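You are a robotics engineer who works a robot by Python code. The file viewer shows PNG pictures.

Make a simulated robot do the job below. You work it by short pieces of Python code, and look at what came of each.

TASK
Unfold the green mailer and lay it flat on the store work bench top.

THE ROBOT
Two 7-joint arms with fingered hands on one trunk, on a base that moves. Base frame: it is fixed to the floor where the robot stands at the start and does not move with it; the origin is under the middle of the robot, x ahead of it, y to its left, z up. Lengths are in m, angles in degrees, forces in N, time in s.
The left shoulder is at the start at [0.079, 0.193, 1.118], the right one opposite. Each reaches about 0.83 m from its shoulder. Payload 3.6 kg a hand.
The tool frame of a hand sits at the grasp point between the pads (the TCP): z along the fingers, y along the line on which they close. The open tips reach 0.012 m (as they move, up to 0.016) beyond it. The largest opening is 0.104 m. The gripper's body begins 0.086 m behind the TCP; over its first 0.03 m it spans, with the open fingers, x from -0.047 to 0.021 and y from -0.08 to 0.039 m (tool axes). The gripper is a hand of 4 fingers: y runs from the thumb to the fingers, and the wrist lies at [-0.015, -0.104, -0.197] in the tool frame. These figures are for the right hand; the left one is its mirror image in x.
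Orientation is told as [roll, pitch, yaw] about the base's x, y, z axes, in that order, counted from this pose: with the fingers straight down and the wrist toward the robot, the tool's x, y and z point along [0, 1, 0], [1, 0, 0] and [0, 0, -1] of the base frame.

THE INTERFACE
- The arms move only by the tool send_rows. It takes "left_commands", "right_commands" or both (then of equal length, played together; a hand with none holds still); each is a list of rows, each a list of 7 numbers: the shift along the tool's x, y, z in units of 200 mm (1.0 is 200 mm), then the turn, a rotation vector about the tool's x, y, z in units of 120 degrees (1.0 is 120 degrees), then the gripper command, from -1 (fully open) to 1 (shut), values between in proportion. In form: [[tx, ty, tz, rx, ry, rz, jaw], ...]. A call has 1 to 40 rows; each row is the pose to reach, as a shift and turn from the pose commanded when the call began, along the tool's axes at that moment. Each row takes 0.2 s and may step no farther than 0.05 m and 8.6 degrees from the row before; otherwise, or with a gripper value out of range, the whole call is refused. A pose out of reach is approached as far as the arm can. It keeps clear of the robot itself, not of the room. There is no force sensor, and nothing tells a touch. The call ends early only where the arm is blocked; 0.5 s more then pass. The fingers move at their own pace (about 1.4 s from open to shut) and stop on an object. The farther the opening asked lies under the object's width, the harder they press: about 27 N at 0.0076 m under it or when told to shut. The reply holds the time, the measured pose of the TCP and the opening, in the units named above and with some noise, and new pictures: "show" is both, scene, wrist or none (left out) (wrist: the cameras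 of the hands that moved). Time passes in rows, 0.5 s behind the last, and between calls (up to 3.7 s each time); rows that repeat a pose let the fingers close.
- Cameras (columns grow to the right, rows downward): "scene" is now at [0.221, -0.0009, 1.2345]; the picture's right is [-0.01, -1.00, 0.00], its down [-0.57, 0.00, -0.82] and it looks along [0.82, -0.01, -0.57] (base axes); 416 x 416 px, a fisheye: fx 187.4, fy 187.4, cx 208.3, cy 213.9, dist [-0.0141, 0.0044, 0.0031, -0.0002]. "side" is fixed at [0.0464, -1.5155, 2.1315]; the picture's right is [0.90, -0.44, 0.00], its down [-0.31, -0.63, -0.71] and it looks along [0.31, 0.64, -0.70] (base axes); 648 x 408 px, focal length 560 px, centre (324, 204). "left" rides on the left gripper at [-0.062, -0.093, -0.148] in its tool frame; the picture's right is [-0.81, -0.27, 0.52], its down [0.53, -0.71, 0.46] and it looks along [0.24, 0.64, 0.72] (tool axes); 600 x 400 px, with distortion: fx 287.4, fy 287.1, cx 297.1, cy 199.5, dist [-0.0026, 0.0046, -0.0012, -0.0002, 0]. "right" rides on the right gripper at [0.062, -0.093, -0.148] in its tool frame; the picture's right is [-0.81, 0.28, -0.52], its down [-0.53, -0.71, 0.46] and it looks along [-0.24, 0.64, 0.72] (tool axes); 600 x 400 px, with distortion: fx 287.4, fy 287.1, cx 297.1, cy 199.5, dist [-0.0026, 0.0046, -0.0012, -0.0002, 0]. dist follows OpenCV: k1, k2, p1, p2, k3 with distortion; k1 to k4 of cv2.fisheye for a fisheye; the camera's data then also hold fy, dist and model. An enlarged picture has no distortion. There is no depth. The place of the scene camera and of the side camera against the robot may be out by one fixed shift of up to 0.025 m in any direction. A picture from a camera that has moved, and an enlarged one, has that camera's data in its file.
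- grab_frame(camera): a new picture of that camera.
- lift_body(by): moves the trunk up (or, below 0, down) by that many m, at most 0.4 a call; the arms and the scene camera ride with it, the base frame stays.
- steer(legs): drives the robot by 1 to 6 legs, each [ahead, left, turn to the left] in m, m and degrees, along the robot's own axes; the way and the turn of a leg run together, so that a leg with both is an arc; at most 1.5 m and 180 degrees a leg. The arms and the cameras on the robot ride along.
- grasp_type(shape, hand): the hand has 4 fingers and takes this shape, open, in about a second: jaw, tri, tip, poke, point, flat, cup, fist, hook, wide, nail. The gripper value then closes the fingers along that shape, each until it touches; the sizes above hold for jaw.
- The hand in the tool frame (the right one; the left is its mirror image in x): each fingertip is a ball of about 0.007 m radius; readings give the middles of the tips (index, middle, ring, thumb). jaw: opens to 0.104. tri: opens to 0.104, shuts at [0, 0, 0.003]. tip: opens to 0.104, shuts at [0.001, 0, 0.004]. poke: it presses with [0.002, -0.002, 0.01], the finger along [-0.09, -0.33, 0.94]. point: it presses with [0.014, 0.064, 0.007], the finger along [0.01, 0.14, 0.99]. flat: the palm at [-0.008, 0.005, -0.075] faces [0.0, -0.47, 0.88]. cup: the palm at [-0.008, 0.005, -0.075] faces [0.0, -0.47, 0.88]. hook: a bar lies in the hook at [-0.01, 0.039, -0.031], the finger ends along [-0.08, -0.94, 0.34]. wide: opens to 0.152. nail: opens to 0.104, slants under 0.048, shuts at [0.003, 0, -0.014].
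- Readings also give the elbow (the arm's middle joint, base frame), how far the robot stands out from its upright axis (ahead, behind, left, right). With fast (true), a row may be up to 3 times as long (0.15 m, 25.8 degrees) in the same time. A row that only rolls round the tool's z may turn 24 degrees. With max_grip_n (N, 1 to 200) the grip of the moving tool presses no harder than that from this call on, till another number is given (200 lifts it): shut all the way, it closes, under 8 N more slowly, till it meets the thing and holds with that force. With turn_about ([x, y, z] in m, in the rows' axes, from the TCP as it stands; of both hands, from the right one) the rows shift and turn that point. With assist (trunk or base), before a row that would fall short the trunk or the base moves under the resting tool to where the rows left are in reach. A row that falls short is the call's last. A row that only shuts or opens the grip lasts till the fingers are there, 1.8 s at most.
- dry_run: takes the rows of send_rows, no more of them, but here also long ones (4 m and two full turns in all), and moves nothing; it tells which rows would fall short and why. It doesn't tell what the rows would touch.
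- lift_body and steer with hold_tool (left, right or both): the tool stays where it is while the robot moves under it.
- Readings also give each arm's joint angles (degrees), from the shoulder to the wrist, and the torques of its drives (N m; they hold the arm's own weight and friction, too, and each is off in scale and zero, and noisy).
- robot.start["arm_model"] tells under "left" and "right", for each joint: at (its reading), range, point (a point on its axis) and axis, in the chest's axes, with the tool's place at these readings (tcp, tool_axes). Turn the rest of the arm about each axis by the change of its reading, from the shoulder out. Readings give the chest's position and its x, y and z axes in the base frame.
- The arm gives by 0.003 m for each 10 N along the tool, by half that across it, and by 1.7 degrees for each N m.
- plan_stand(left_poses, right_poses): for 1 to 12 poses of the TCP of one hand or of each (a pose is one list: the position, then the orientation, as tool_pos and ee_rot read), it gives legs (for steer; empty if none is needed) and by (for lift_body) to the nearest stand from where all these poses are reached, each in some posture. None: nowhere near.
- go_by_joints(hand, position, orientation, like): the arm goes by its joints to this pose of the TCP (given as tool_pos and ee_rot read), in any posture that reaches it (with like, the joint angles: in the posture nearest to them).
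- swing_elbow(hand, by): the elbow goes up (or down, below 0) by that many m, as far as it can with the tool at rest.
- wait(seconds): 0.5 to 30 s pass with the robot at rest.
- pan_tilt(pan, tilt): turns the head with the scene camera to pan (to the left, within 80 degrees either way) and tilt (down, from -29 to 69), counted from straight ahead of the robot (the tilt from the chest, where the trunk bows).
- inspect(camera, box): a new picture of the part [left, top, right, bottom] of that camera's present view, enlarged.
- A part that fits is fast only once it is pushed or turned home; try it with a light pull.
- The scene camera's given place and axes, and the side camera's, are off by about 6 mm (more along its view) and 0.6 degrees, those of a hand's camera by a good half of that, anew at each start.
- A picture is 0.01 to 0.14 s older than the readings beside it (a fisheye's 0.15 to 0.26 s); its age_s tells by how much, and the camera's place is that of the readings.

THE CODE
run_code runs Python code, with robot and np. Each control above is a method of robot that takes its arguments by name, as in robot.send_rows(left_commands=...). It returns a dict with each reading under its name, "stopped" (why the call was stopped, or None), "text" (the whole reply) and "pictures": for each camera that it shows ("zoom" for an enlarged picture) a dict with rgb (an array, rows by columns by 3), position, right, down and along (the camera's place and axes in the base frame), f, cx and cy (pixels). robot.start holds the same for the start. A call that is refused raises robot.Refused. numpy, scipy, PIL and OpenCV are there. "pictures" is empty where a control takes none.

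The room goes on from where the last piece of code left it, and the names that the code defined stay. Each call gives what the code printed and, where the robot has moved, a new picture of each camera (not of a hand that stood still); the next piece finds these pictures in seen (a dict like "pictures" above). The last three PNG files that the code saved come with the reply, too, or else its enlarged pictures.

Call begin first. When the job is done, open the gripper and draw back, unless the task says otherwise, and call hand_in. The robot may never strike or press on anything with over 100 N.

Request:
begin()

```text
The code runs in /workdir/runs/start0.
t: 0.0
left_tool_pos: [0.4829, -0.0446, 1.0955]
left_ee_rot: [0.0, 0.0, 0.0]
left_finger_gap: 0.1038
left_shape: jaw
left_fingertips: [[-0.0067, 0.0566, 0.0029], [0.0111, 0.0599, 0.0042], [0.0279, 0.0599, -0.0002], [0.0003, -0.0596, 0.0013]]
left_joint angles: [132.6, 13.7, -68.6, 105.1, -111.9, 109.5, -97.2]
left_joint torques: [21.21, 1.17, 6.58, -2.7, -0.5, -0.27, 0.07]
left_elbow: [0.3807, 0.2396, 1.188]
right_tool_pos: [0.3294, -0.3629, 1.0419]
right_ee_rot: [0.0, 0.0, -0.1]
right_finger_gap: 0.1036
right_shape: jaw
right_fingertips: [[0.0061, 0.0577, 0.0034], [-0.0109, 0.059, 0.004], [-0.0286, 0.0584, 0.0003], [0.0, -0.0589, 0.002]]
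right_joint angles: [14.1, 68.7, 64.6, 138.9, 88.0, -104.5, 30.2]
right_joint torques: [3.77, 10.56, 4.22, -1.87, -0.27, 0.52, 0.05]
right_elbow: [0.0637, -0.4928, 1.0298]
trunk travel left (down, up): [-0.35, 0.186]
robot x, y, heading: [0.0002, -0.0028, -0.1]
stands out: [0.559, 0.273, 0.301, 0.563]
chest position: [0.0613, -0.0002, 1.1285]
chest axes: [[0.8515, 0.0, -0.5243], [0.0, 1.0, 0.0], [0.5243, 0.0, 0.8515]]
head pan, tilt: [-0.5, 34.7]
at 0 s; pictures: scene, right, left, side
```

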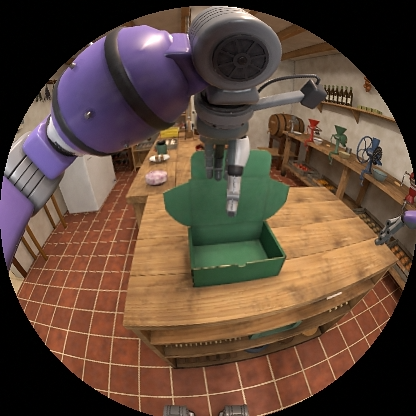

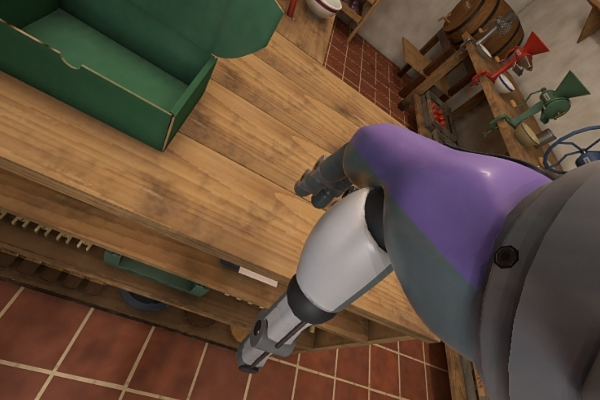

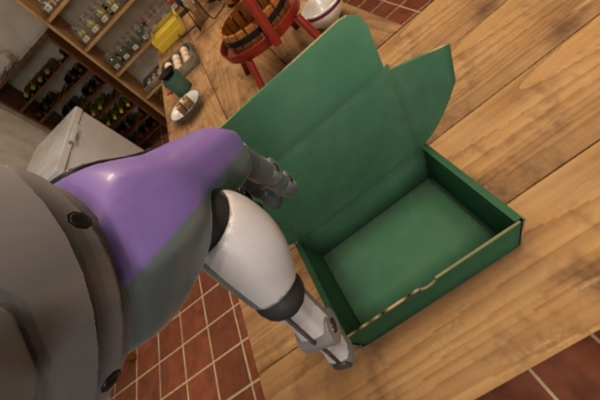

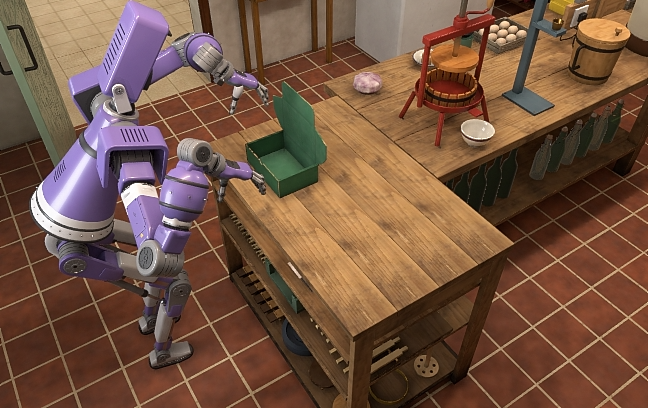

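```python
print(robot.start.keys())
from PIL import Image
import cv2
def sv(p,name):
    Image.fromarray(p['rgb']).save(name)
r=robot.inspect(camera='side',box=[220,70,350,210]); sv(r['pictures']['zoom'],'a.png')
print({k:v for k,v in r['pictures']['zoom'].items() if k!='rgb'}, r['pictures']['zoom']['rgb'].shape)
r=robot.inspect(camera='left',box=[270,100,550,380]); sv(r['pictures']['zoom'],'b.png')
r=robot.inspect(camera='scene',box=[150,140,310,300]); sv(r['pictures']['zoom'],'c.png')
print(robot.start['arm_model'])
print({k:{a:b for a,b in v.items() if a!='rgb'} for k,v in robot.start['pictures'].items()})
```

```text
dict_keys(['stopped', 'text', 't', 'left_tool_pos', 'left_ee_rot', 'left_finger_gap', 'left_shape', 'left_fingertips', 'left_joint angles', 'left_joint torques', 'left_elbow', 'right_tool_pos', 'right_ee_rot', 'right_finger_gap', 'right_shape', 'right_fingertips', 'right_joint angles', 'right_joint torques', 'right_elbow', 'trunk travel left (down, up)', 'robot x, y, heading', 'stands out', 'chest position', 'chest axes', 'head pan, tilt', 'pictures', 'arm_model'])
{'position': array([ 0.0464, -1.5155,  2.1315]), 'right': array([ 0.8996, -0.4367,  0.    ]), 'down': array([-0.3063, -0.6311, -0.7127]), 'along': array([ 0.3112,  0.6411, -0.7015]), 'f': 1633.4, 'cx': 437.7, 'cy': 390.5, 'age_s': 0.031} (408, 648, 3)
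{'left': {'at': [132.62, 13.71, -68.62, 105.07, -111.9, 109.5, -97.23], 'range': [[-66.0, 170.0], [-23.0, 147.0], [-147.0, 147.0], [2.0, 144.0], [-164.0, 164.0], [-115.0, 115.0], [-172.0, 172.0]], 'point': [[0.02, 0.1246, 0.0], [0.02, 0.1926, 0.0], [0.0869, 0.2148, 0.0616], [0.2406, 0.2401, 0.2174], [0.2354, 0.1538, 0.2605], [0.1831, -0.0294, 0.306], [0.2343, -0.0294, 0.286]], 'axis': [[0.0, -1.0, 0.0], [-0.6771, 0.0, 0.7359], [-0.7149, -0.2369, -0.6578], [0.6941, -0.3542, -0.6268], [0.2675, 0.9352, -0.2323], [0.3613, 0.1261, 0.9239], [-0.9313, -0.0001, 0.3642]], 'slides': [False, False, False, False, False, False, False], 'tcp': [0.3754, -0.0443, 0.1929], 'tool_axes': [[-0.0002, 1.0, -0.0002], [0.8514, 0.0003, 0.5246], [0.5246, -0.0001, -0.8514]]}, 'right': {'at': [14.15, 68.73, 64.58, 138.93, 88.04, -104.52, 30.22], 'range': [[-66.0, 170.0], [-23.0, 147.0], [-147.0, 147.0], [2.0, 144.0], [-164.0, 164.0], [-115.0, 115.0], [-172.0, 172.0]], 'point': [[0.02, -0.1246, 0.0], [0.02, -0.1926, 0.0], [0.0283, -0.2798, -0.0329], [0.0538, -0.4929, -0.0829], [0.0667, -0.4731, 0.0108], [0.0807, -0.3776, 0.1813], [0.1319, -0.3776, 0.1612]], 'axis': [[0.0, -1.0, 0.0], [-0.9697, 0.0, -0.2444], [0.0887, -0.9319, -0.3517], [-0.9736, -0.1557, 0.167], [0.0714, 0.4872, 0.8703], [0.1834, -0.8641, 0.4687], [0.9312, -0.0001, -0.3645]], 'slides': [False, False, False, False, False, False, False], 'tcp': [0.273, -0.3627, 0.0681], 'tool_axes': [[0.0001, 1.0, 0.0], [0.8515, 0.0, 0.5243], [0.5243, -0.0001, -0.8515]]}}
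{'scene': {'position': array([ 2.2100e-01, -9.0000e-04,  1.2345e+00]), 'right': array([-0.0082, -1.    ,  0.    ]), 'down': array([-0.5688,  0.0047, -0.8225]), 'along': array([ 0.8225, -0.0068, -0.5688]), 'f': 187.4, 'cx': 208.3, 'cy': 213.9, 'fy': 187.4, 'dist': array([-0.0141,  0.0044,  0.0031, -0.0002]), 'model': 'fisheye', 'age_s': 0.169}, 'right': {'position': array([ 0.2369, -0.3003,  1.1901]), 'right': array([ 0.2756, -0.8102,  0.5174]), 'down': array([-0.7131, -0.5332, -0.4552]), 'along': array([ 0.6446, -0.2435, -0.7247]), 'f': 287.4, 'cx': 297.1, 'cy': 199.5, 'fy': 287.1, 'dist': array([-0.0026,  0.0046, -0.0012, -0.0002,  0.    ]), 'model': 'radial', 'age_s': 0.039}, 'left': {'position': array([ 0.3877, -0.1061,  1.2429]), 'right': array([-0.2736, -0.8108, -0.5174]), 'down': array([-0.7133,  0.5318, -0.4563]), 'along': array([ 0.6453,  0.2443, -0.7239]), 'f': 287.4, 'cx': 297.1, 'cy': 199.5, 'fy': 287.1, 'dist': array([-0.0026,  0.0046, -0.0012, -0.0002,  0.    ]), 'model': 'radial', 'age_s': 0.016}, 'side': {'position': array([ 0.0464, -1.5155,  2.1315]), 'right': array([ 0.8996, -0.4367,  0.    ]), 'down': array([-0.3063, -0.6311, -0.7127]), 'along': array([ 0.3112,  0.6411, -0.7015]), 'f': 560.5, 'cx': 324.0, 'cy': 204.0, 'age_s': 0.031}}
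at 0 s; pictures: a.png, b.png, c.png
```

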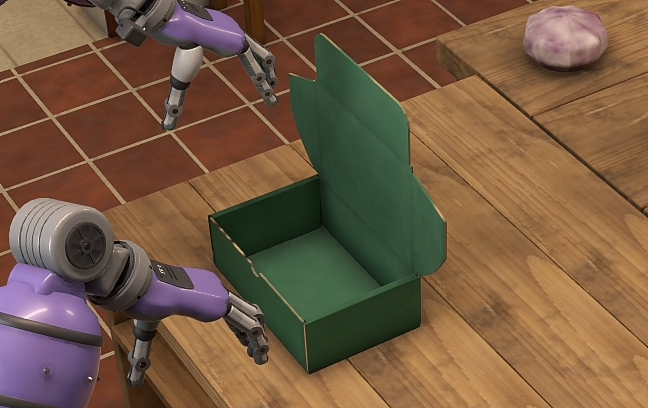

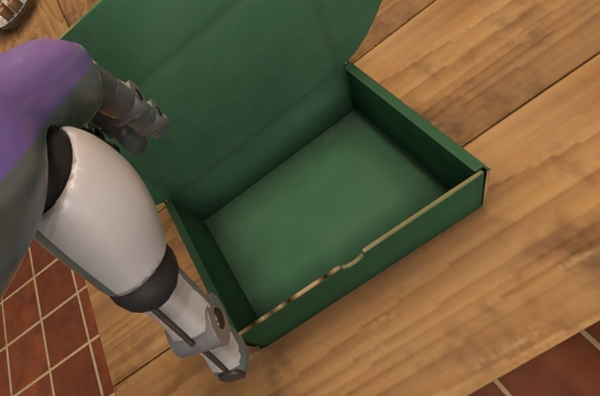

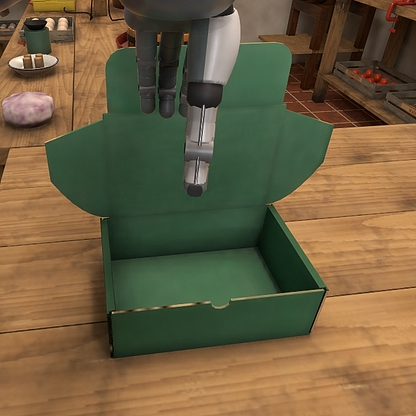

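```python
from scipy.spatial.transform import Rotation as Rot
R0=np.array([[0,1,0],[1,0,0],[0,0,-1.]]).T
def Rm(rpy): return Rot.from_euler('xyz',rpy,degrees=True).as_matrix()@R0
def rpy(R): return Rot.from_matrix(R@R0.T).as_euler('xyz',degrees=True)
def ray(p,u,v):
    fx=p['f'];fy=p.get('fy',fx)
    K=np.array([[fx,0,p['cx']],[0,fy,p['cy']],[0,0,1]])
    pt=np.array([[[u,v]]],float)
    if p.get('model')=='fisheye': x,y=cv2.fisheye.undistortPoints(pt,K,np.array(p['dist'],float))[0,0]
    elif 'dist' in p: x,y=cv2.undistortPoints(pt,K,np.array(p['dist'],float))[0,0]
    else: x,y=(u-p['cx'])/fx,(v-p['cy'])/fy
    d=x*np.array(p['right'])+y*np.array(p['down'])+np.array(p['along'])
    return np.array(p['position'],float),d/np.linalg.norm(d)
def tri(*obs):
    A=np.zeros((3,3));b=np.zeros(3);rs=[ray(*o) for o in obs]
    for o,d in rs:
        M=np.eye(3)-np.outer(d,d);A+=M;b+=M@o
    X=np.linalg.solve(A,b)
    return X.round(4),[round(float(np.linalg.norm(np.cross(X-o,d))),4) for o,d in rs]
def onz(p,u,v,z):
    o,d=ray(p,u,v);return (o+d*(z-o[2])/d[2]).round(4)
def proj(p,X):
    X=np.atleast_2d(np.array(X,float))-np.array(p['position'])
    c=np.stack([X@np.array(p['right']),X@np.array(p['down']),X@np.array(p['along'])],1)
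    fx=p['f'];fy=p.get('fy',fx)
    K=np.array([[fx,0,p['cx']],[0,fy,p['cy']],[0,0,1]])
    if p.get('model')=='fisheye': return cv2.fisheye.projectPoints(c[None],np.zeros(3),np.zeros(3),K,np.array(p['dist'],float))[0][0]
    return cv2.projectPoints(c,np.zeros(3),np.zeros(3),K,np.array(p.get('dist',np.zeros(5)),float))[0][:,0]
def zoom(cam,box,name=None,up=2):
    p=robot.inspect(camera=cam,box=box)['pictures']['zoom']
    if name:
        im=Image.fromarray(p['rgb']); im=im.resize((im.width*up,im.height*up),Image.LANCZOS) if up!=1 else im; im.save(name)
    return p
A=zoom('side',[220,70,350,210],'a.png');B=zoom('left',[270,100,550,380],'b.png');C=zoom('scene',[150,140,310,300],'c.png')
S=robot.start['pictures']
print('FTR',tri((A,306,322),(B,484,169),(C,326,289)))
print('FBR',tri((A,308,373),(B,484,206),(C,310,334)))
print('FTL',tri((A,210,216),(C,109,312)))
print('BTR',tri((A,420,276),(B,352,64),(C,273,204)))
print('inner back right',tri((B,355,109),(C,257,246)))
```

```text
FTR (array([ 0.5133, -0.2095,  0.888 ]), [0.0033, 0.0096, 0.0116])
FBR (array([ 0.5111, -0.2105,  0.8096]), [0.0035, 0.0104, 0.0128])
FTL (array([0.4914, 0.0318, 0.8811]), [0.0085, 0.0085])
BTR (array([ 0.6652, -0.1929,  0.8879]), [0.0039, 0.0105, 0.0139])
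inner back right (array([ 0.6402, -0.172 ,  0.8423]), [0.0092, 0.0092])
at 0 s; pictures: a.png, b.png, c.png
```

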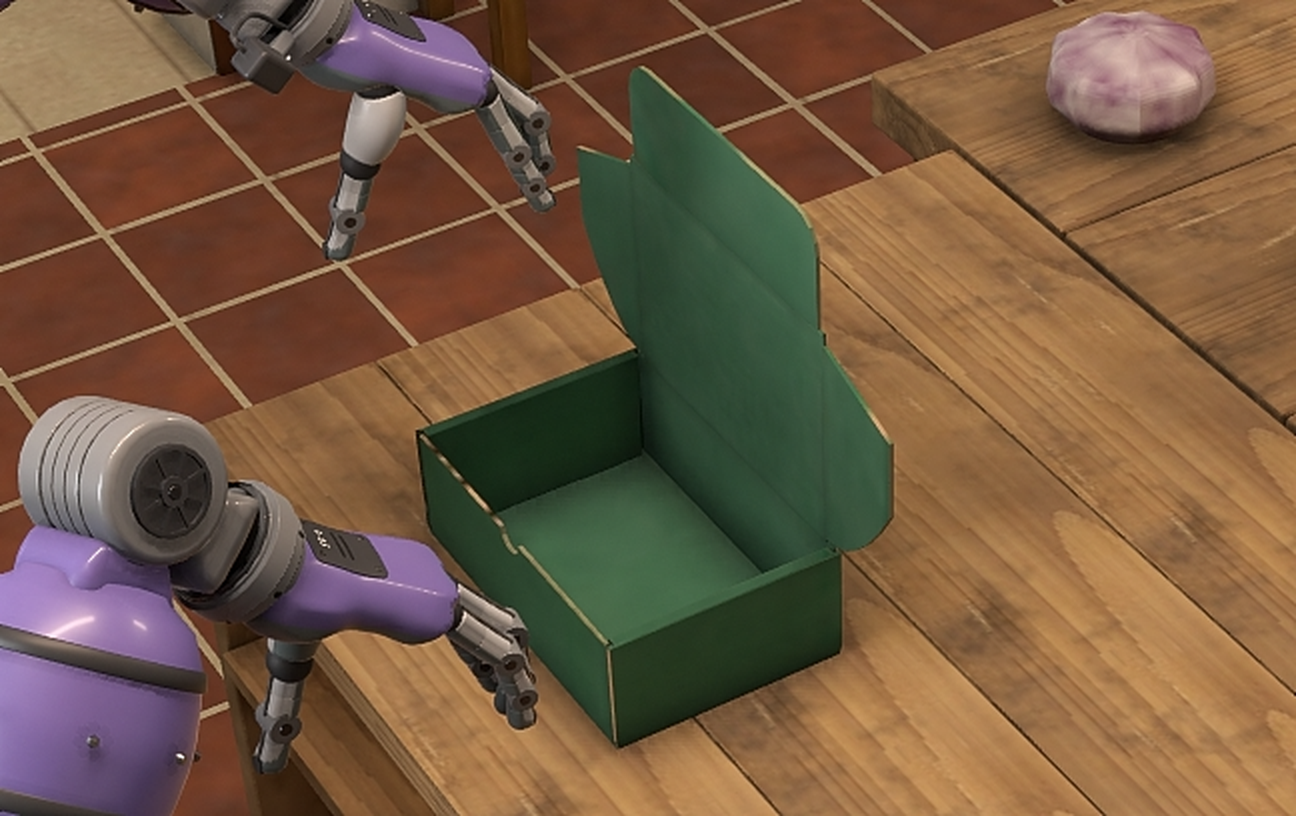

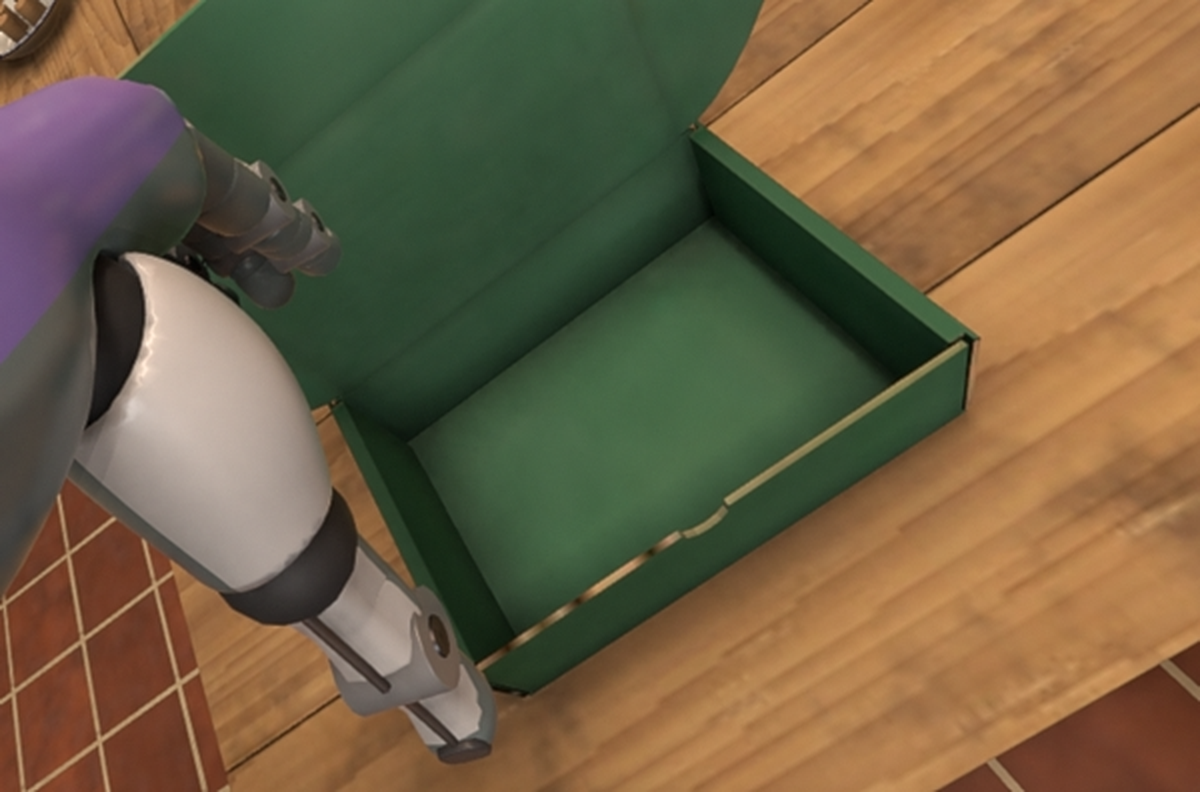

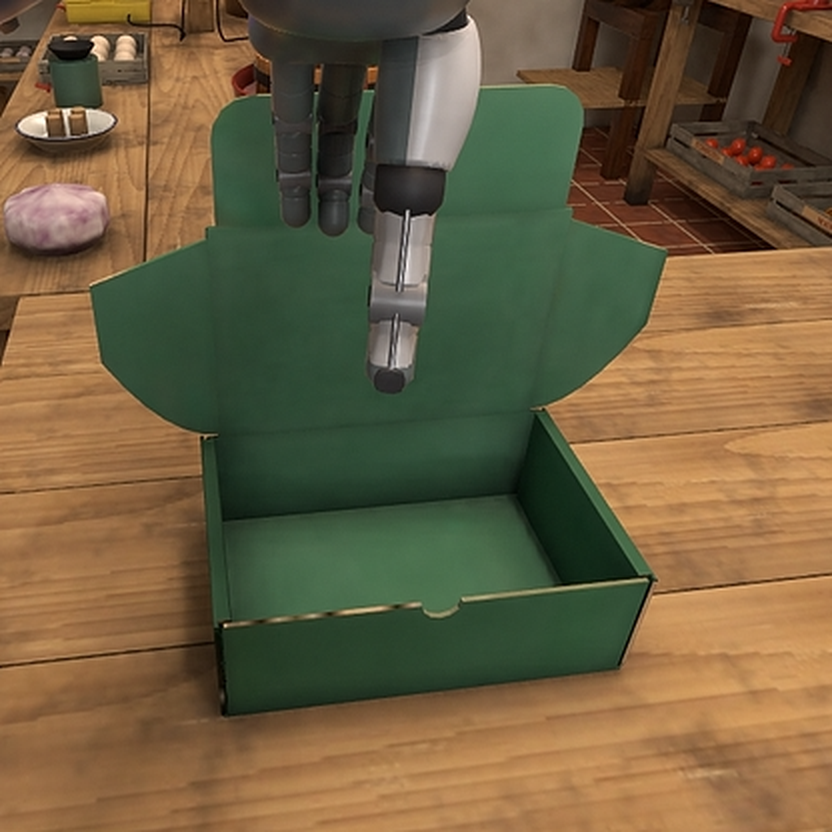

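```python
for n,uv in dict(nl=(217,139),fl=(335,97),fr=(513,243),nr=(354,337)).items(): print(n,onz(S['side'],*uv,0.81))
print('scene nl',onz(S['scene'],124,320,0.81))
cmd={};jaw={'left':-1,'right':-1}
last=robot.start
def sync(r,hands=('left','right')):
    for h in hands: cmd[h]=(np.array(r[h+'_tool_pos'],float),Rm(r[h+'_ee_rot']))
sync(robot.start)
def status(r):
    print('t',r['t'],'stopped',r['stopped'])
    for h in ('left','right'):
        if h+'_tool_pos' in r:
            print(h,np.round(r[h+'_tool_pos'],4),np.round(r[h+'_ee_rot'],1),'gap',r[h+'_finger_gap'],'err',((np.array(r[h+'_tool_pos'])-cmd[h][0])*1000).round(1),'q',r[h+'_joint angles'])
def plan(W,step=0.03,astep=7,start=None):
    # W: dict hand-> list of (p,R,jaw) ; equal lengths
    hands=list(W);n=len(W[hands[0]]);out={h:[] for h in hands}
    cur={h:(cmd[h][0],cmd[h][1],jaw[h]) for h in hands}
    for i in range(n):
        k=1;tg={}
        for h in hands:
            w=W[h][i]; w=tuple(w)+(None,)*(3-len(w))
            p=cur[h][0] if w[0] is None else np.array(w[0],float)
            R=cur[h][1] if w[1] is None else (np.array(w[1]) if np.ndim(w[1])==2 else Rm(w[1]))
            j=cur[h][2] if w[2] is None else w[2]
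            tg[h]=(p,R,j)
            k=max(k,int(np.ceil(np.linalg.norm(p-cur[h][0])/step-1e-6)),int(np.ceil(np.degrees(Rot.from_matrix(cur[h][1].T@R).magnitude())/astep-1e-6)))
        for h in hands:
            p,R,j=tg[h];rv=Rot.from_matrix(cur[h][1].T@R).as_rotvec()
            for s in range(1,k+1):
                t=s/k
                out[h].append((cur[h][0]+(p-cur[h][0])*t,cur[h][1]@Rot.from_rotvec(rv*t).as_matrix(),cur[h][2]+(j-cur[h][2])*t))
            cur[h]=tg[h]
    return out
def torows(h,L):
    p0,Rr=cmd[h]
    return [[*map(float,Rr.T@(p-p0)/0.2),*map(float,np.degrees(Rot.from_matrix(Rr.T@R).as_rotvec())/120),float(np.clip(j,-1,1))] for p,R,j in L]
def move(left=None,right=None,step=0.03,astep=7,quiet=False,**kw):
    global last
    W={h:w for h,w in (('left',left),('right',right)) if w is not None}
    P=plan(W,step,astep);n=len(next(iter(P.values())))
    for a in range(0,n,40):
        args={h+'_commands':torows(h,P[h][a:a+40]) for h in P}
        r=robot.send_rows(**args,**kw);last=r
        if r['stopped']:
            print(r['text']); sync(r,list(P)); break
        for h in P:
            p,R,j=P[h][a:a+40][-1];cmd[h]=(p,R);jaw[h]=j
    if not quiet: status(r)
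    return r
def dry(left=None,right=None,step=0.1,astep=20):
    W={h:w for h,w in (('left',left),('right',right)) if w is not None}
    P=plan(W,step,astep)
    r=robot.dry_run(**{h+'_commands':torows(h,P[h]) for h in P});print(r['text']);return r
dry(left=[([0.50,0.0,1.02],[0,0,0])])
dry(right=[([0.50,-0.2,1.02],[0,0,0])])
```

```text
nl [0.4201 0.1878 0.81  ]
fl [0.9516 0.2444 0.81  ]
fr [ 1.0902 -0.7239  0.81  ]
nr [ 0.4815 -0.8052  0.81  ]
scene nl [0.3811 0.2036 0.81  ]
every row is in reach
left fingertips at the last pose, as now bent (base frame): [[0.558, -0.006, 1.017], [0.559, 0.011, 1.016], [0.56, 0.028, 1.02], [0.441, 0.0, 1.018]]
every row is in reach
right fingertips at the last pose, as now bent (base frame): [[0.558, -0.193, 1.018], [0.56, -0.21, 1.017], [0.56, -0.227, 1.021], [0.441, -0.2, 1.019]]
at 0 s; pictures: scene, side
```

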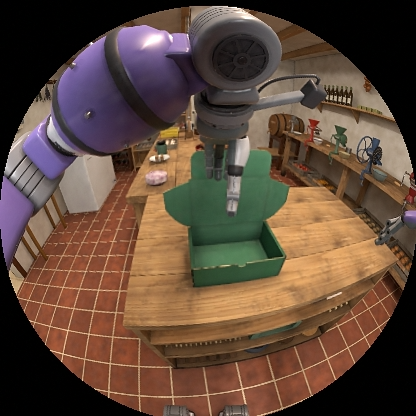

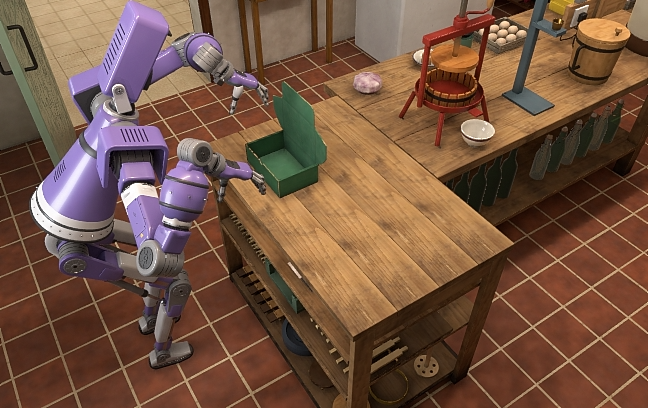

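```python
dry(left=[([0.47,0.02,1.05],[0,0,-40]),([0.53,-0.02,0.97],[0,0,-80])])
dry(right=[([0.42,-0.3,1.05],[0,0,40]),([0.53,-0.2,0.97],[0,0,80])])
zoom('side',[260,240,340,300],'a.png',1)
zoom('left',[380,120,560,280],'b.png',2)
zoom('right',[60,20,260,170],'c.png',2)
```

```text
left hand would fall short: row 4 (row 4: joint 7 at its end (1 is at the shoulder); short by 0.045 m and 16.0 degrees; another posture of the arm reaches the last pose; with assist the robot looks for a place from which the rows are in reach)
left fingertips at the last pose, as now bent (base frame): [[0.534, -0.078, 0.967], [0.551, -0.076, 0.966], [0.568, -0.074, 0.97], [0.52, 0.038, 0.968]]
every row is in reach
right fingertips at the last pose, as now bent (base frame): [[0.535, -0.141, 0.968], [0.551, -0.143, 0.967], [0.568, -0.146, 0.971], [0.52, -0.258, 0.969]]
at 0 s; pictures: scene, side, a.png, b.png, c.png
```

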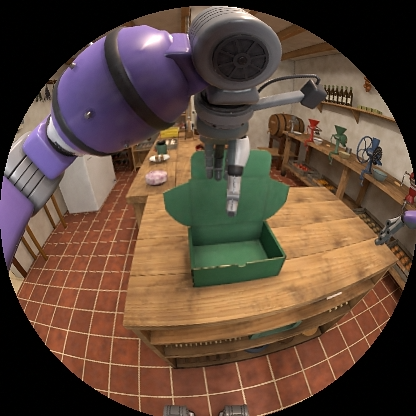

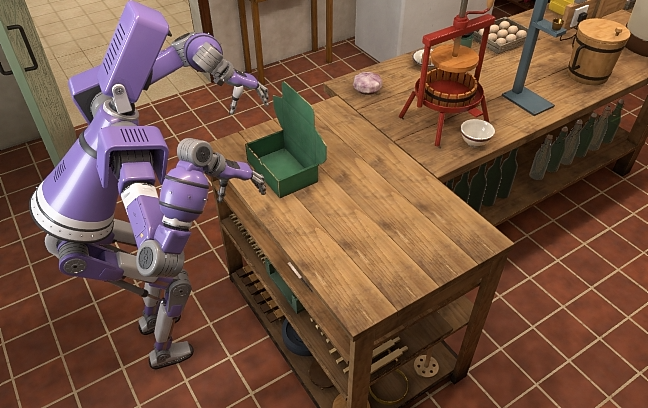

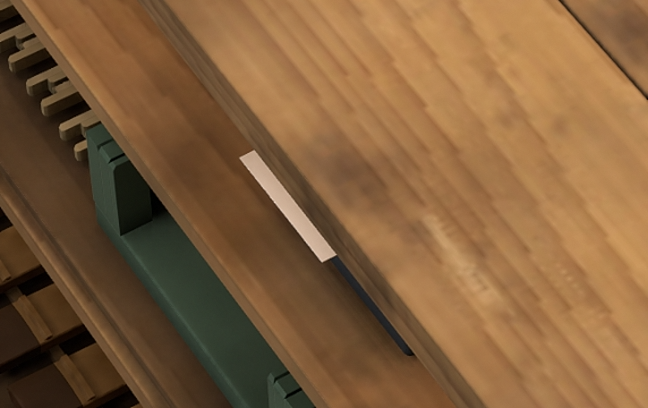

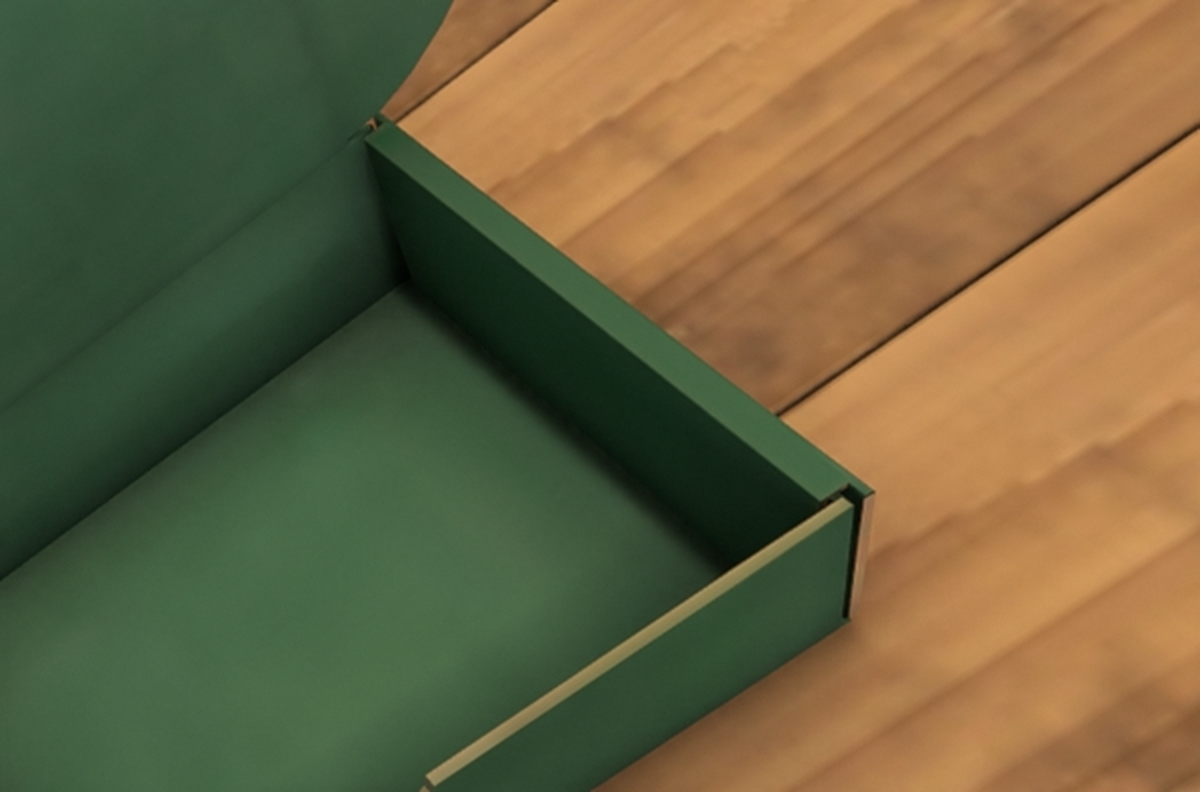

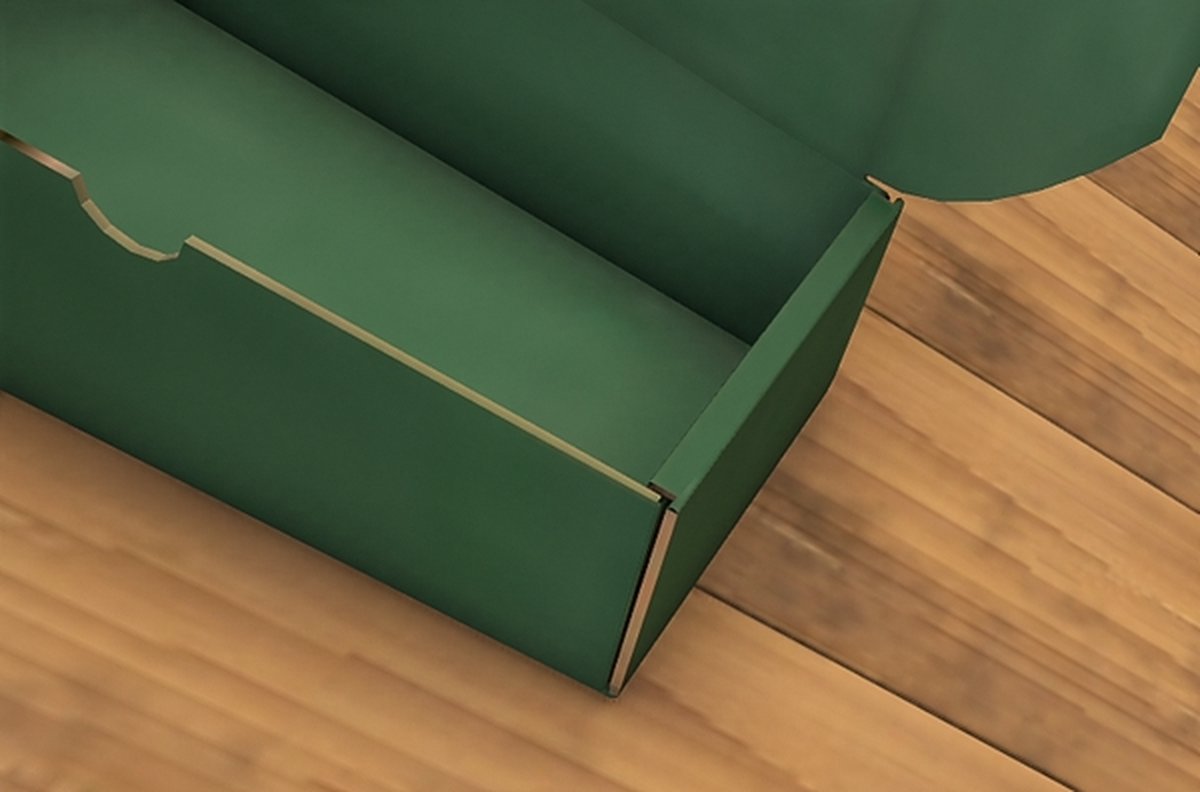

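```python
r=move(left=[([0.44,0.10,1.10],[0,0,-10]),([0.40,0.30,1.06],[0,0,-30])])
r=move(right=[([0.42,-0.3,1.05],[0,0,40]),([0.53,-0.2,0.97],[0,0,80])])
```

```text
t 3.1 stopped None
left [0.3996 0.3007 1.0597] [  0.1   0.1 -30. ] gap 0.1038 err [-0.4  0.7 -0.3] q [121.3, 91.8, -60.6, 126.1, -76.8, 76.6, -172.4]
right [ 0.3294 -0.3629  1.0419] [ 0.   0.  -0.1] gap 0.1036 err [0. 0. 0.] q [13.8, 68.2, 64.2, 139.2, 87.5, -104.3, 30.0]
t 6.2 stopped None
left [0.3993 0.3005 1.0602] [  0.1   0.  -29.9] gap 0.1038 err [-0.7  0.5  0.2] q [121.9, 91.4, -60.0, 125.9, -76.6, 77.5, -172.1]
right [ 0.5306 -0.1998  0.9704] [ 0.   0.2 80.1] gap 0.1038 err [0.6 0.2 0.4] q [-27.0, 128.0, 53.1, 90.1, 141.8, -58.2, -62.3]
at 6 s; pictures: scene, right, left, side
```

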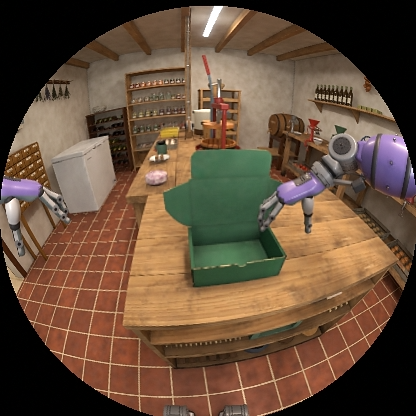

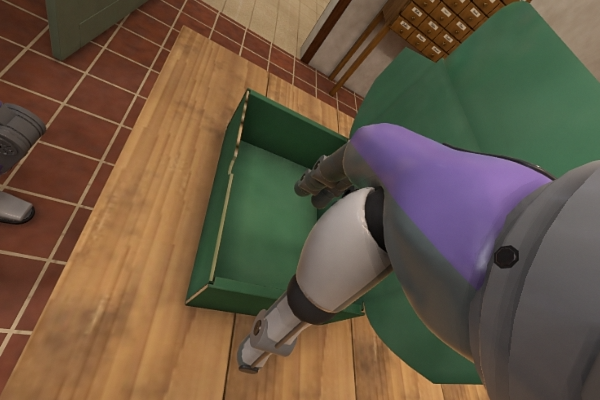

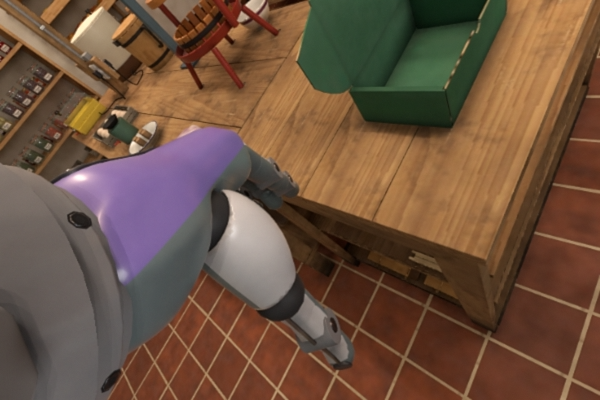

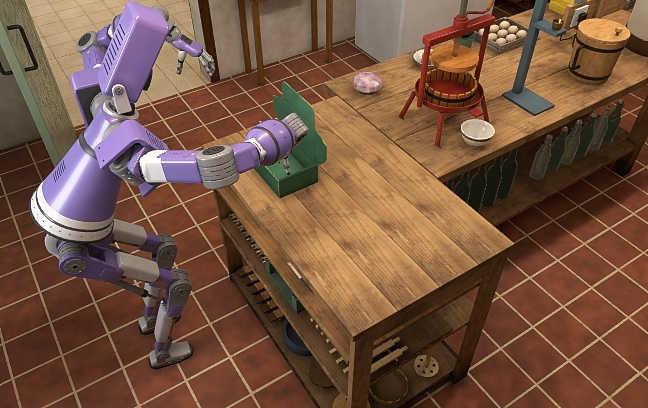

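```python
A=zoom('right',[210,75,360,195],'a.png',2)
B2=zoom('left',[340,0,520,140],'b.png',2)
C2=zoom('right',[170,220,380,340],'c.png',2)
```

```text
at 6 s; pictures: a.png, b.png, c.png
```

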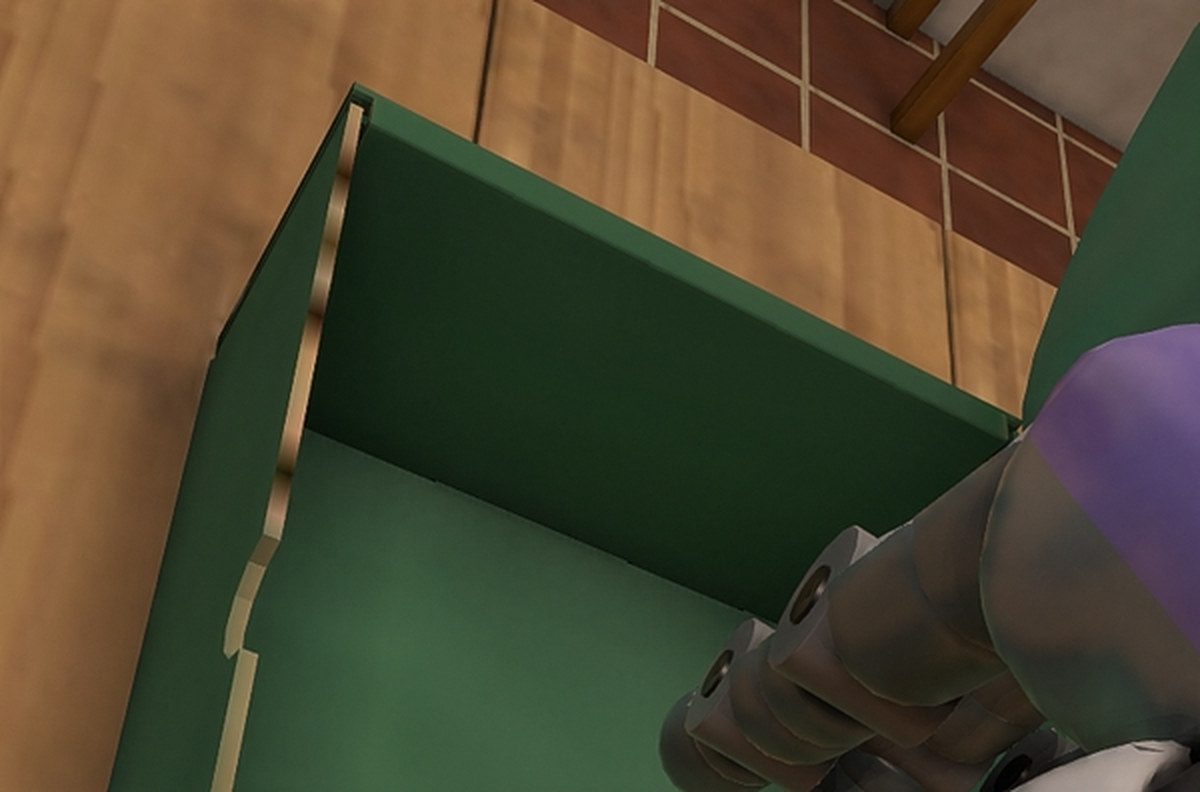

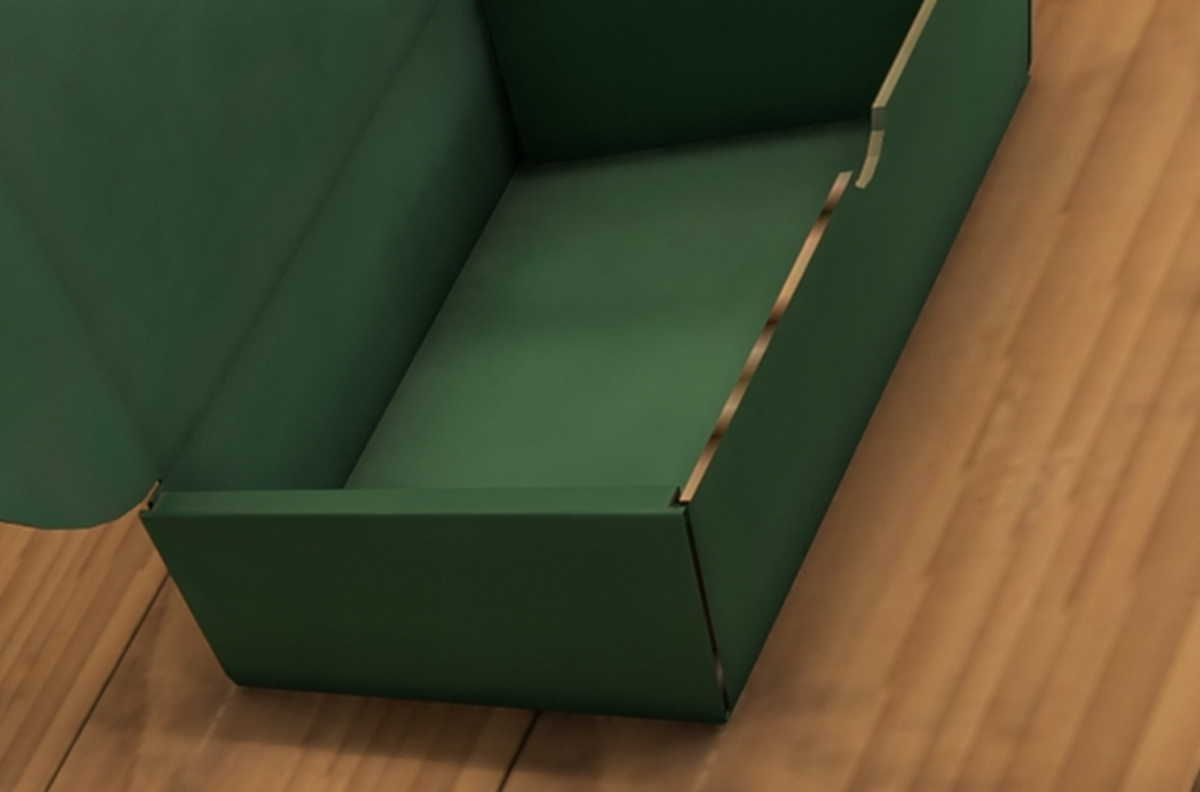

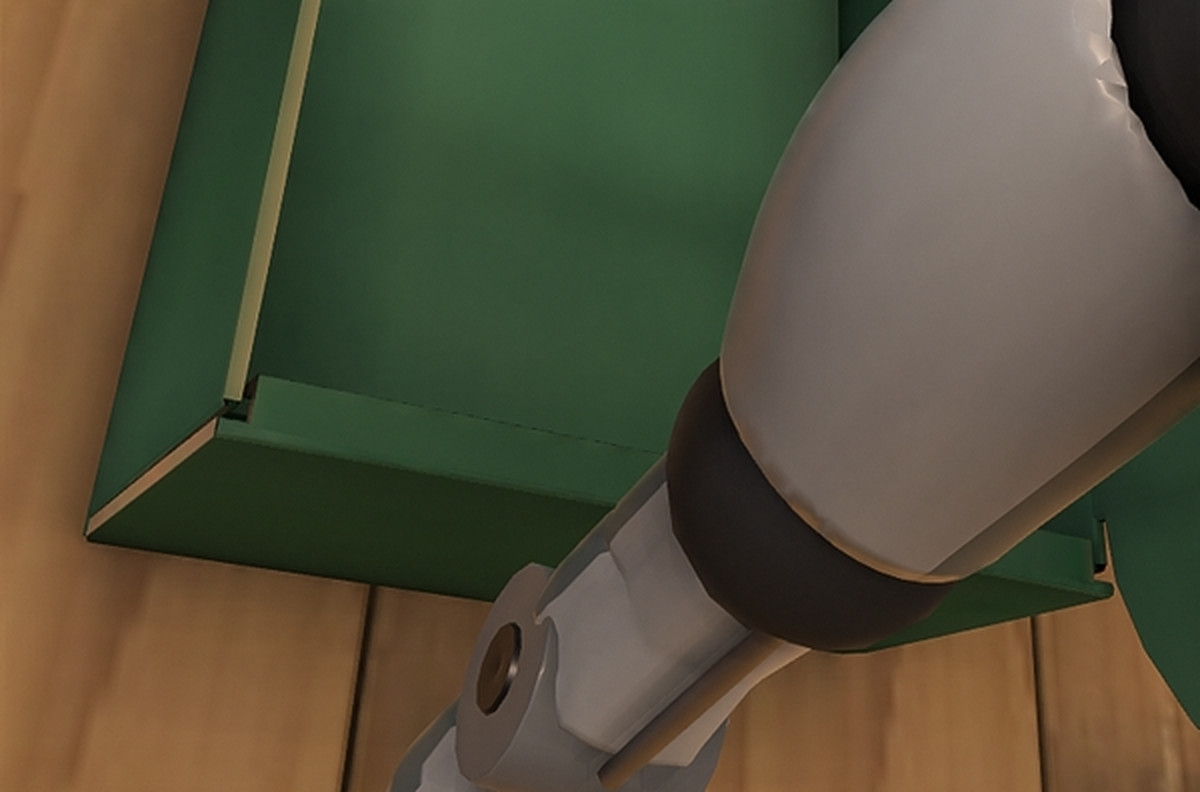

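```python
def h(p,u,v): return (p,u/2,v/2)
print('FTL',tri(h(A,356,84),h(B2,686,512)))
print('FBL',tri(h(A,214,358),h(B2,728,722)))
print('FTR',tri(h(C2,217,425),h(B,978,337)))
print('FBR',tri(h(C2,87,540),h(B,965,409),h(B2,1030,78)))
print('BTR',tri(h(C2,1112,594),h(B,702,126)))
print('BTL',tri(h(B2,142,515),h(A,1020,422),h(B,338,400)))
print('notchL',tri(h(A,274,537),h(B2,845,173),h(B,680,535)))
print('notchR',tri(h(A,250,652),h(B2,880,107),h(B,727,502)))
print('inner back right floor',tri(h(B2,520,163),h(B,712,217)))
A=zoom('right',[235,130,325,185],'a.png',2)
im=np.array(Image.open('a.png')).astype(float); Image.fromarray(np.clip((im/255)**0.6*300,0,255).astype('uint8')).save('a.png')
```

```text
FTL (array([0.4696, 0.0254, 0.8957]), [0.0002, 0.0002])
FBL (array([0.4702, 0.0246, 0.8174]), [0.0002, 0.0002])
FTR (array([ 0.4983, -0.2129,  0.8985]), [0.0012, 0.0012])
FBR (array([ 0.5003, -0.2126,  0.8151]), [0.0012, 0.0017, 0.0007])
BTR (array([ 0.6505, -0.1953,  0.8967]), [0.0011, 0.0011])
BTL (array([0.6254, 0.0399, 0.8933]), [0.0026, 0.0037, 0.0044])
notchL (array([ 0.485 , -0.0831,  0.8942]), [0.0013, 0.001, 0.0016])
notchR (array([ 0.4876, -0.1052,  0.8941]), [0.0013, 0.001, 0.0018])
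inner back right floor (array([ 0.6497, -0.1859,  0.8175]), [0.001, 0.001])
at 6 s; pictures: a.png
```

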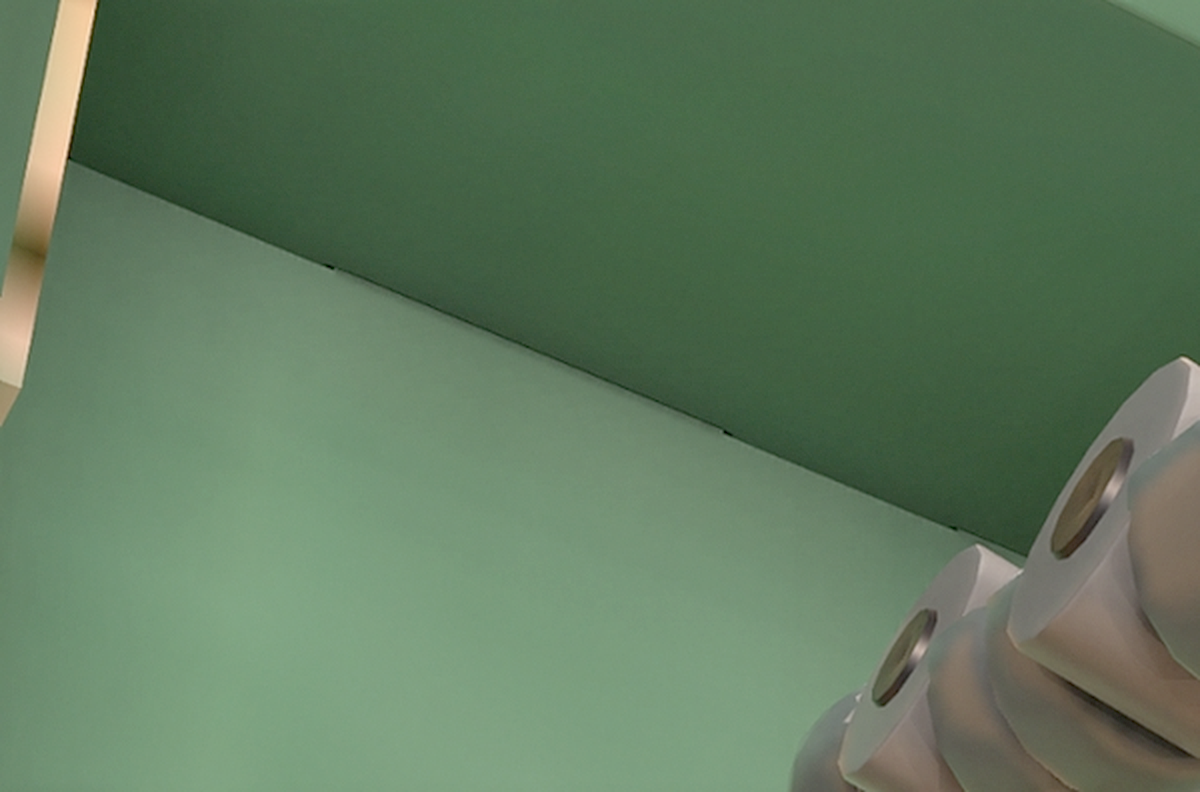

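```python
ZT=0.816
L=seen['left'] if 'left' in seen else None
L=robot.grab_frame(camera='left')['pictures']['left'];Rr=robot.grab_frame(camera='right')['pictures']['right']
print('nl',onz(L,487,262,ZT),onz(Rr,184,26,ZT),tri((L,487,262),(Rr,184,26)))
print('left edge',onz(L,299,197,ZT),onz(Rr,350,115,ZT))
print('front edge',onz(L,592,5,ZT),onz(Rr,3,398,ZT),onz(S['right'],0,160,ZT),onz(S['right'],400,310,ZT))
print('far edge',onz(L,243,140,ZT),onz(L,300,40,ZT),onz(S['left'],375,20,ZT))
# arm model FK
AM=robot.start['arm_model']
def fk(hand,q,r):
    m=AM[hand];Rc=np.array(r['chest axes']).T;pc=np.array(r['chest position'])
    R=np.eye(3);t=np.zeros(3);pts=[];axs=[]
    for i in range(7):
        a=np.array(m['axis'][i]);a=a/np.linalg.norm(a);p=np.array(m['point'][i])
        pts.append(R@p+t);axs.append(R@a)
        Ri=Rot.from_rotvec(a*np.radians(q[i]-m['at'][i])).as_matrix()
        t=R@(p-Ri@p)+t;R=R@Ri
    tcp=Rc@(R@np.array(m['tcp'])+t)+pc;Rt=Rc@R@np.array(m['tool_axes']).T
    pts=[Rc@p+pc for p in pts];axs=[Rc@a for a in axs]
    J=np.array([np.r_[np.cross(a,tcp-p),a] for a,p in zip(axs,pts)]).T
    return tcp,Rt,J,pts
print(fk('right',last['right_joint angles'],last)[0],last['right_tool_pos'],rpy(fk('right',last['right_joint angles'],last)[1]))
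for i in range(4):
    r=robot.wait(seconds=0.5);print(r['right_joint torques'],r['right_tool_pos'],r['right_fingertips'])
print(r['text'])
```

```text
nl [0.3464 0.1924 0.816 ] [0.3491 0.1895 0.816 ] (array([0.3476, 0.1921, 0.8141]), [0.0009, 0.0009])
left edge [0.6529 0.2293 0.816 ] [0.6878 0.2353 0.816 ]
front edge [ 0.3946 -0.2125  0.816 ] [ 0.4073 -0.2979  0.816 ] [ 0.38   -0.0927  0.816 ] [ 0.482  -0.6875  0.816 ]
far edge [0.9267 0.1679 0.816 ] [ 0.9953 -0.1693  0.816 ] [ 1.1366 -0.3324  0.816 ]
[ 0.53059919 -0.1992458   0.96933645] [0.5306, -0.1998, 0.9704] [ 0.0888999   0.10219524 80.11520986]
[15.1, 3.5, 6.88, -2.18, 0.59, 0.23, 0.05] [0.5308, -0.1998, 0.9703] [[0.0061, 0.0577, 0.0034], [-0.0109, 0.059, 0.004], [-0.0286, 0.0584, 0.0003], [0.0, -0.0589, 0.002]]
[14.76, 3.74, 6.74, -2.58, 0.62, 0.23, 0.04] [0.5308, -0.1999, 0.9703] [[0.0061, 0.0577, 0.0034], [-0.0109, 0.059, 0.004], [-0.0286, 0.0584, 0.0003], [0.0, -0.0589, 0.002]]
[14.52, 4.33, 7.08, -2.62, 0.55, 0.11, 0.05] [0.5308, -0.1999, 0.9703] [[0.0061, 0.0577, 0.0034], [-0.0109, 0.059, 0.004], [-0.0286, 0.0584, 0.0003], [0.0, -0.0589, 0.002]]
[14.87, 3.98, 6.83, -2.86, 0.57, 0.18, 0.06] [0.5308, -0.1999, 0.9703] [[0.0061, 0.0577, 0.0034], [-0.0109, 0.059, 0.004], [-0.0286, 0.0584, 0.0003], [0.0, -0.0589, 0.002]]
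t: 8.2
left_tool_pos: [0.3997, 0.3007, 1.0599]
left_ee_rot: [0.1, 0.1, -29.9]
left_finger_gap: 0.1038
left_shape: jaw
left_fingertips: [[-0.0067, 0.0566, 0.0029], [0.0111, 0.0599, 0.0042], [0.0279, 0.0599, -0.0002], [0.0003, -0.0596, 0.0013]]
left_joint angles: [121.9, 91.4, -60.0, 125.8, -76.6, 77.5, -172.1]
left_joint torques: [8.55, 0.24, 6.01, -3.19, -0.12, -0.98, 0.04]
left_elbow: [0.0955, 0.5034, 1.1327]
right_tool_pos: [0.5308, -0.1999, 0.9703]
right_ee_rot: [0.0, 0.2, 80.0]
right_finger_gap: 0.1038
right_shape: jaw
right_fingertips: [[0.0061, 0.0577, 0.0034], [-0.0109, 0.059, 0.004], [-0.0286, 0.0584, 0.0003], [0.0, -0.0589, 0.002]]
right_joint angles: [-26.9, 127.9, 53.1, 90.2, 141.7, -58.1, -62.1]
right_joint torques: [14.87, 3.98, 6.83, -2.86, 0.57, 0.18, 0.06]
right_elbow: [0.2679, -0.4247, 1.2129]
trunk travel left (down, up): [-0.35, 0.186]
robot x, y, heading: [0.0002, -0.0028, -0.1]
stands out: [0.58, 0.274, 0.571, 0.5]
chest position: [0.0622, 0.0006, 1.1267]
chest axes: [[0.8511, 0.0, -0.525], [0.0, 1.0, 0.0], [0.525, 0.0, 0.8511]]
head pan, tilt: [-0.5, 34.7]
at 8 s; pictures: scene, side
```

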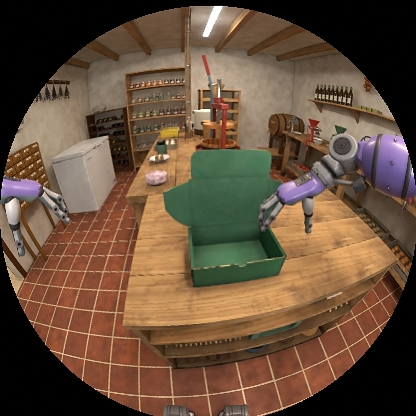

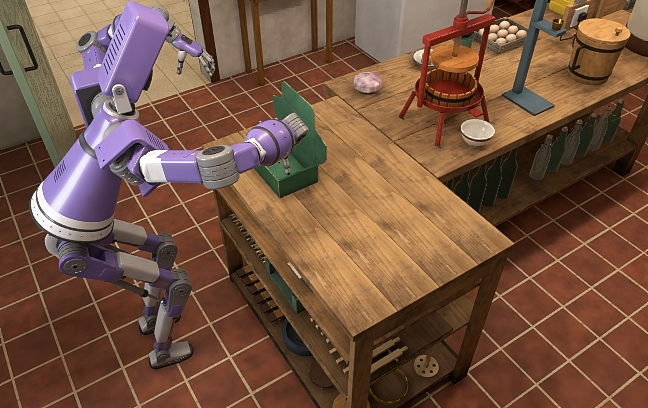

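```python
r=move(right=[([0.48,-0.25,1.02],[0,0,80])],quiet=True)
r=robot.lift_body(by=0.08);sync(r);status(r);print(r['chest position'],r['chest axes'],r['stands out'])
r=robot.steer(legs=[[0.035,-0.165,6.8]]);sync(r);last=r;status(r);print(r['robot x, y, heading'],r['stands out'])
```

```text
t 10.9 stopped None
left [0.3992 0.3008 1.1422] [  0.1  -0.1 -29.9] gap 0.1038 err [0. 0. 0.] q [108.6, 88.6, -53.0, 123.4, -78.1, 77.9, -172.1]
right [ 0.4816 -0.2487  1.1032] [-0.1 -0.1 80.2] gap 0.1038 err [0. 0. 0.] q [-21.8, 119.7, 50.3, 92.9, 141.6, -68.0, -61.9]
[0.0462, 0.0004, 1.2058] [[0.9016, 0.0, -0.4325], [0.0, 1.0, 0.0], [0.4325, 0.0, 0.9016]] [0.53, 0.26, 0.569, 0.526]
t 13.1 stopped None
left [0.4058 0.1799 1.1398] [  0.2   0.1 -23.3] gap 0.1038 err [0. 0. 0.] q [108.4, 88.7, -53.2, 123.4, -78.2, 77.8, -172.2]
right [ 0.5495 -0.3584  1.1018] [ 0.1  0.1 86.6] gap 0.1038 err [0. 0. 0.] q [-22.0, 119.8, 50.2, 92.9, 141.6, -67.9, -61.9]
[0.0418, -0.1679, 6.4] [0.53, 0.26, 0.57, 0.525]
at 13 s; pictures: scene, right, left, side
```

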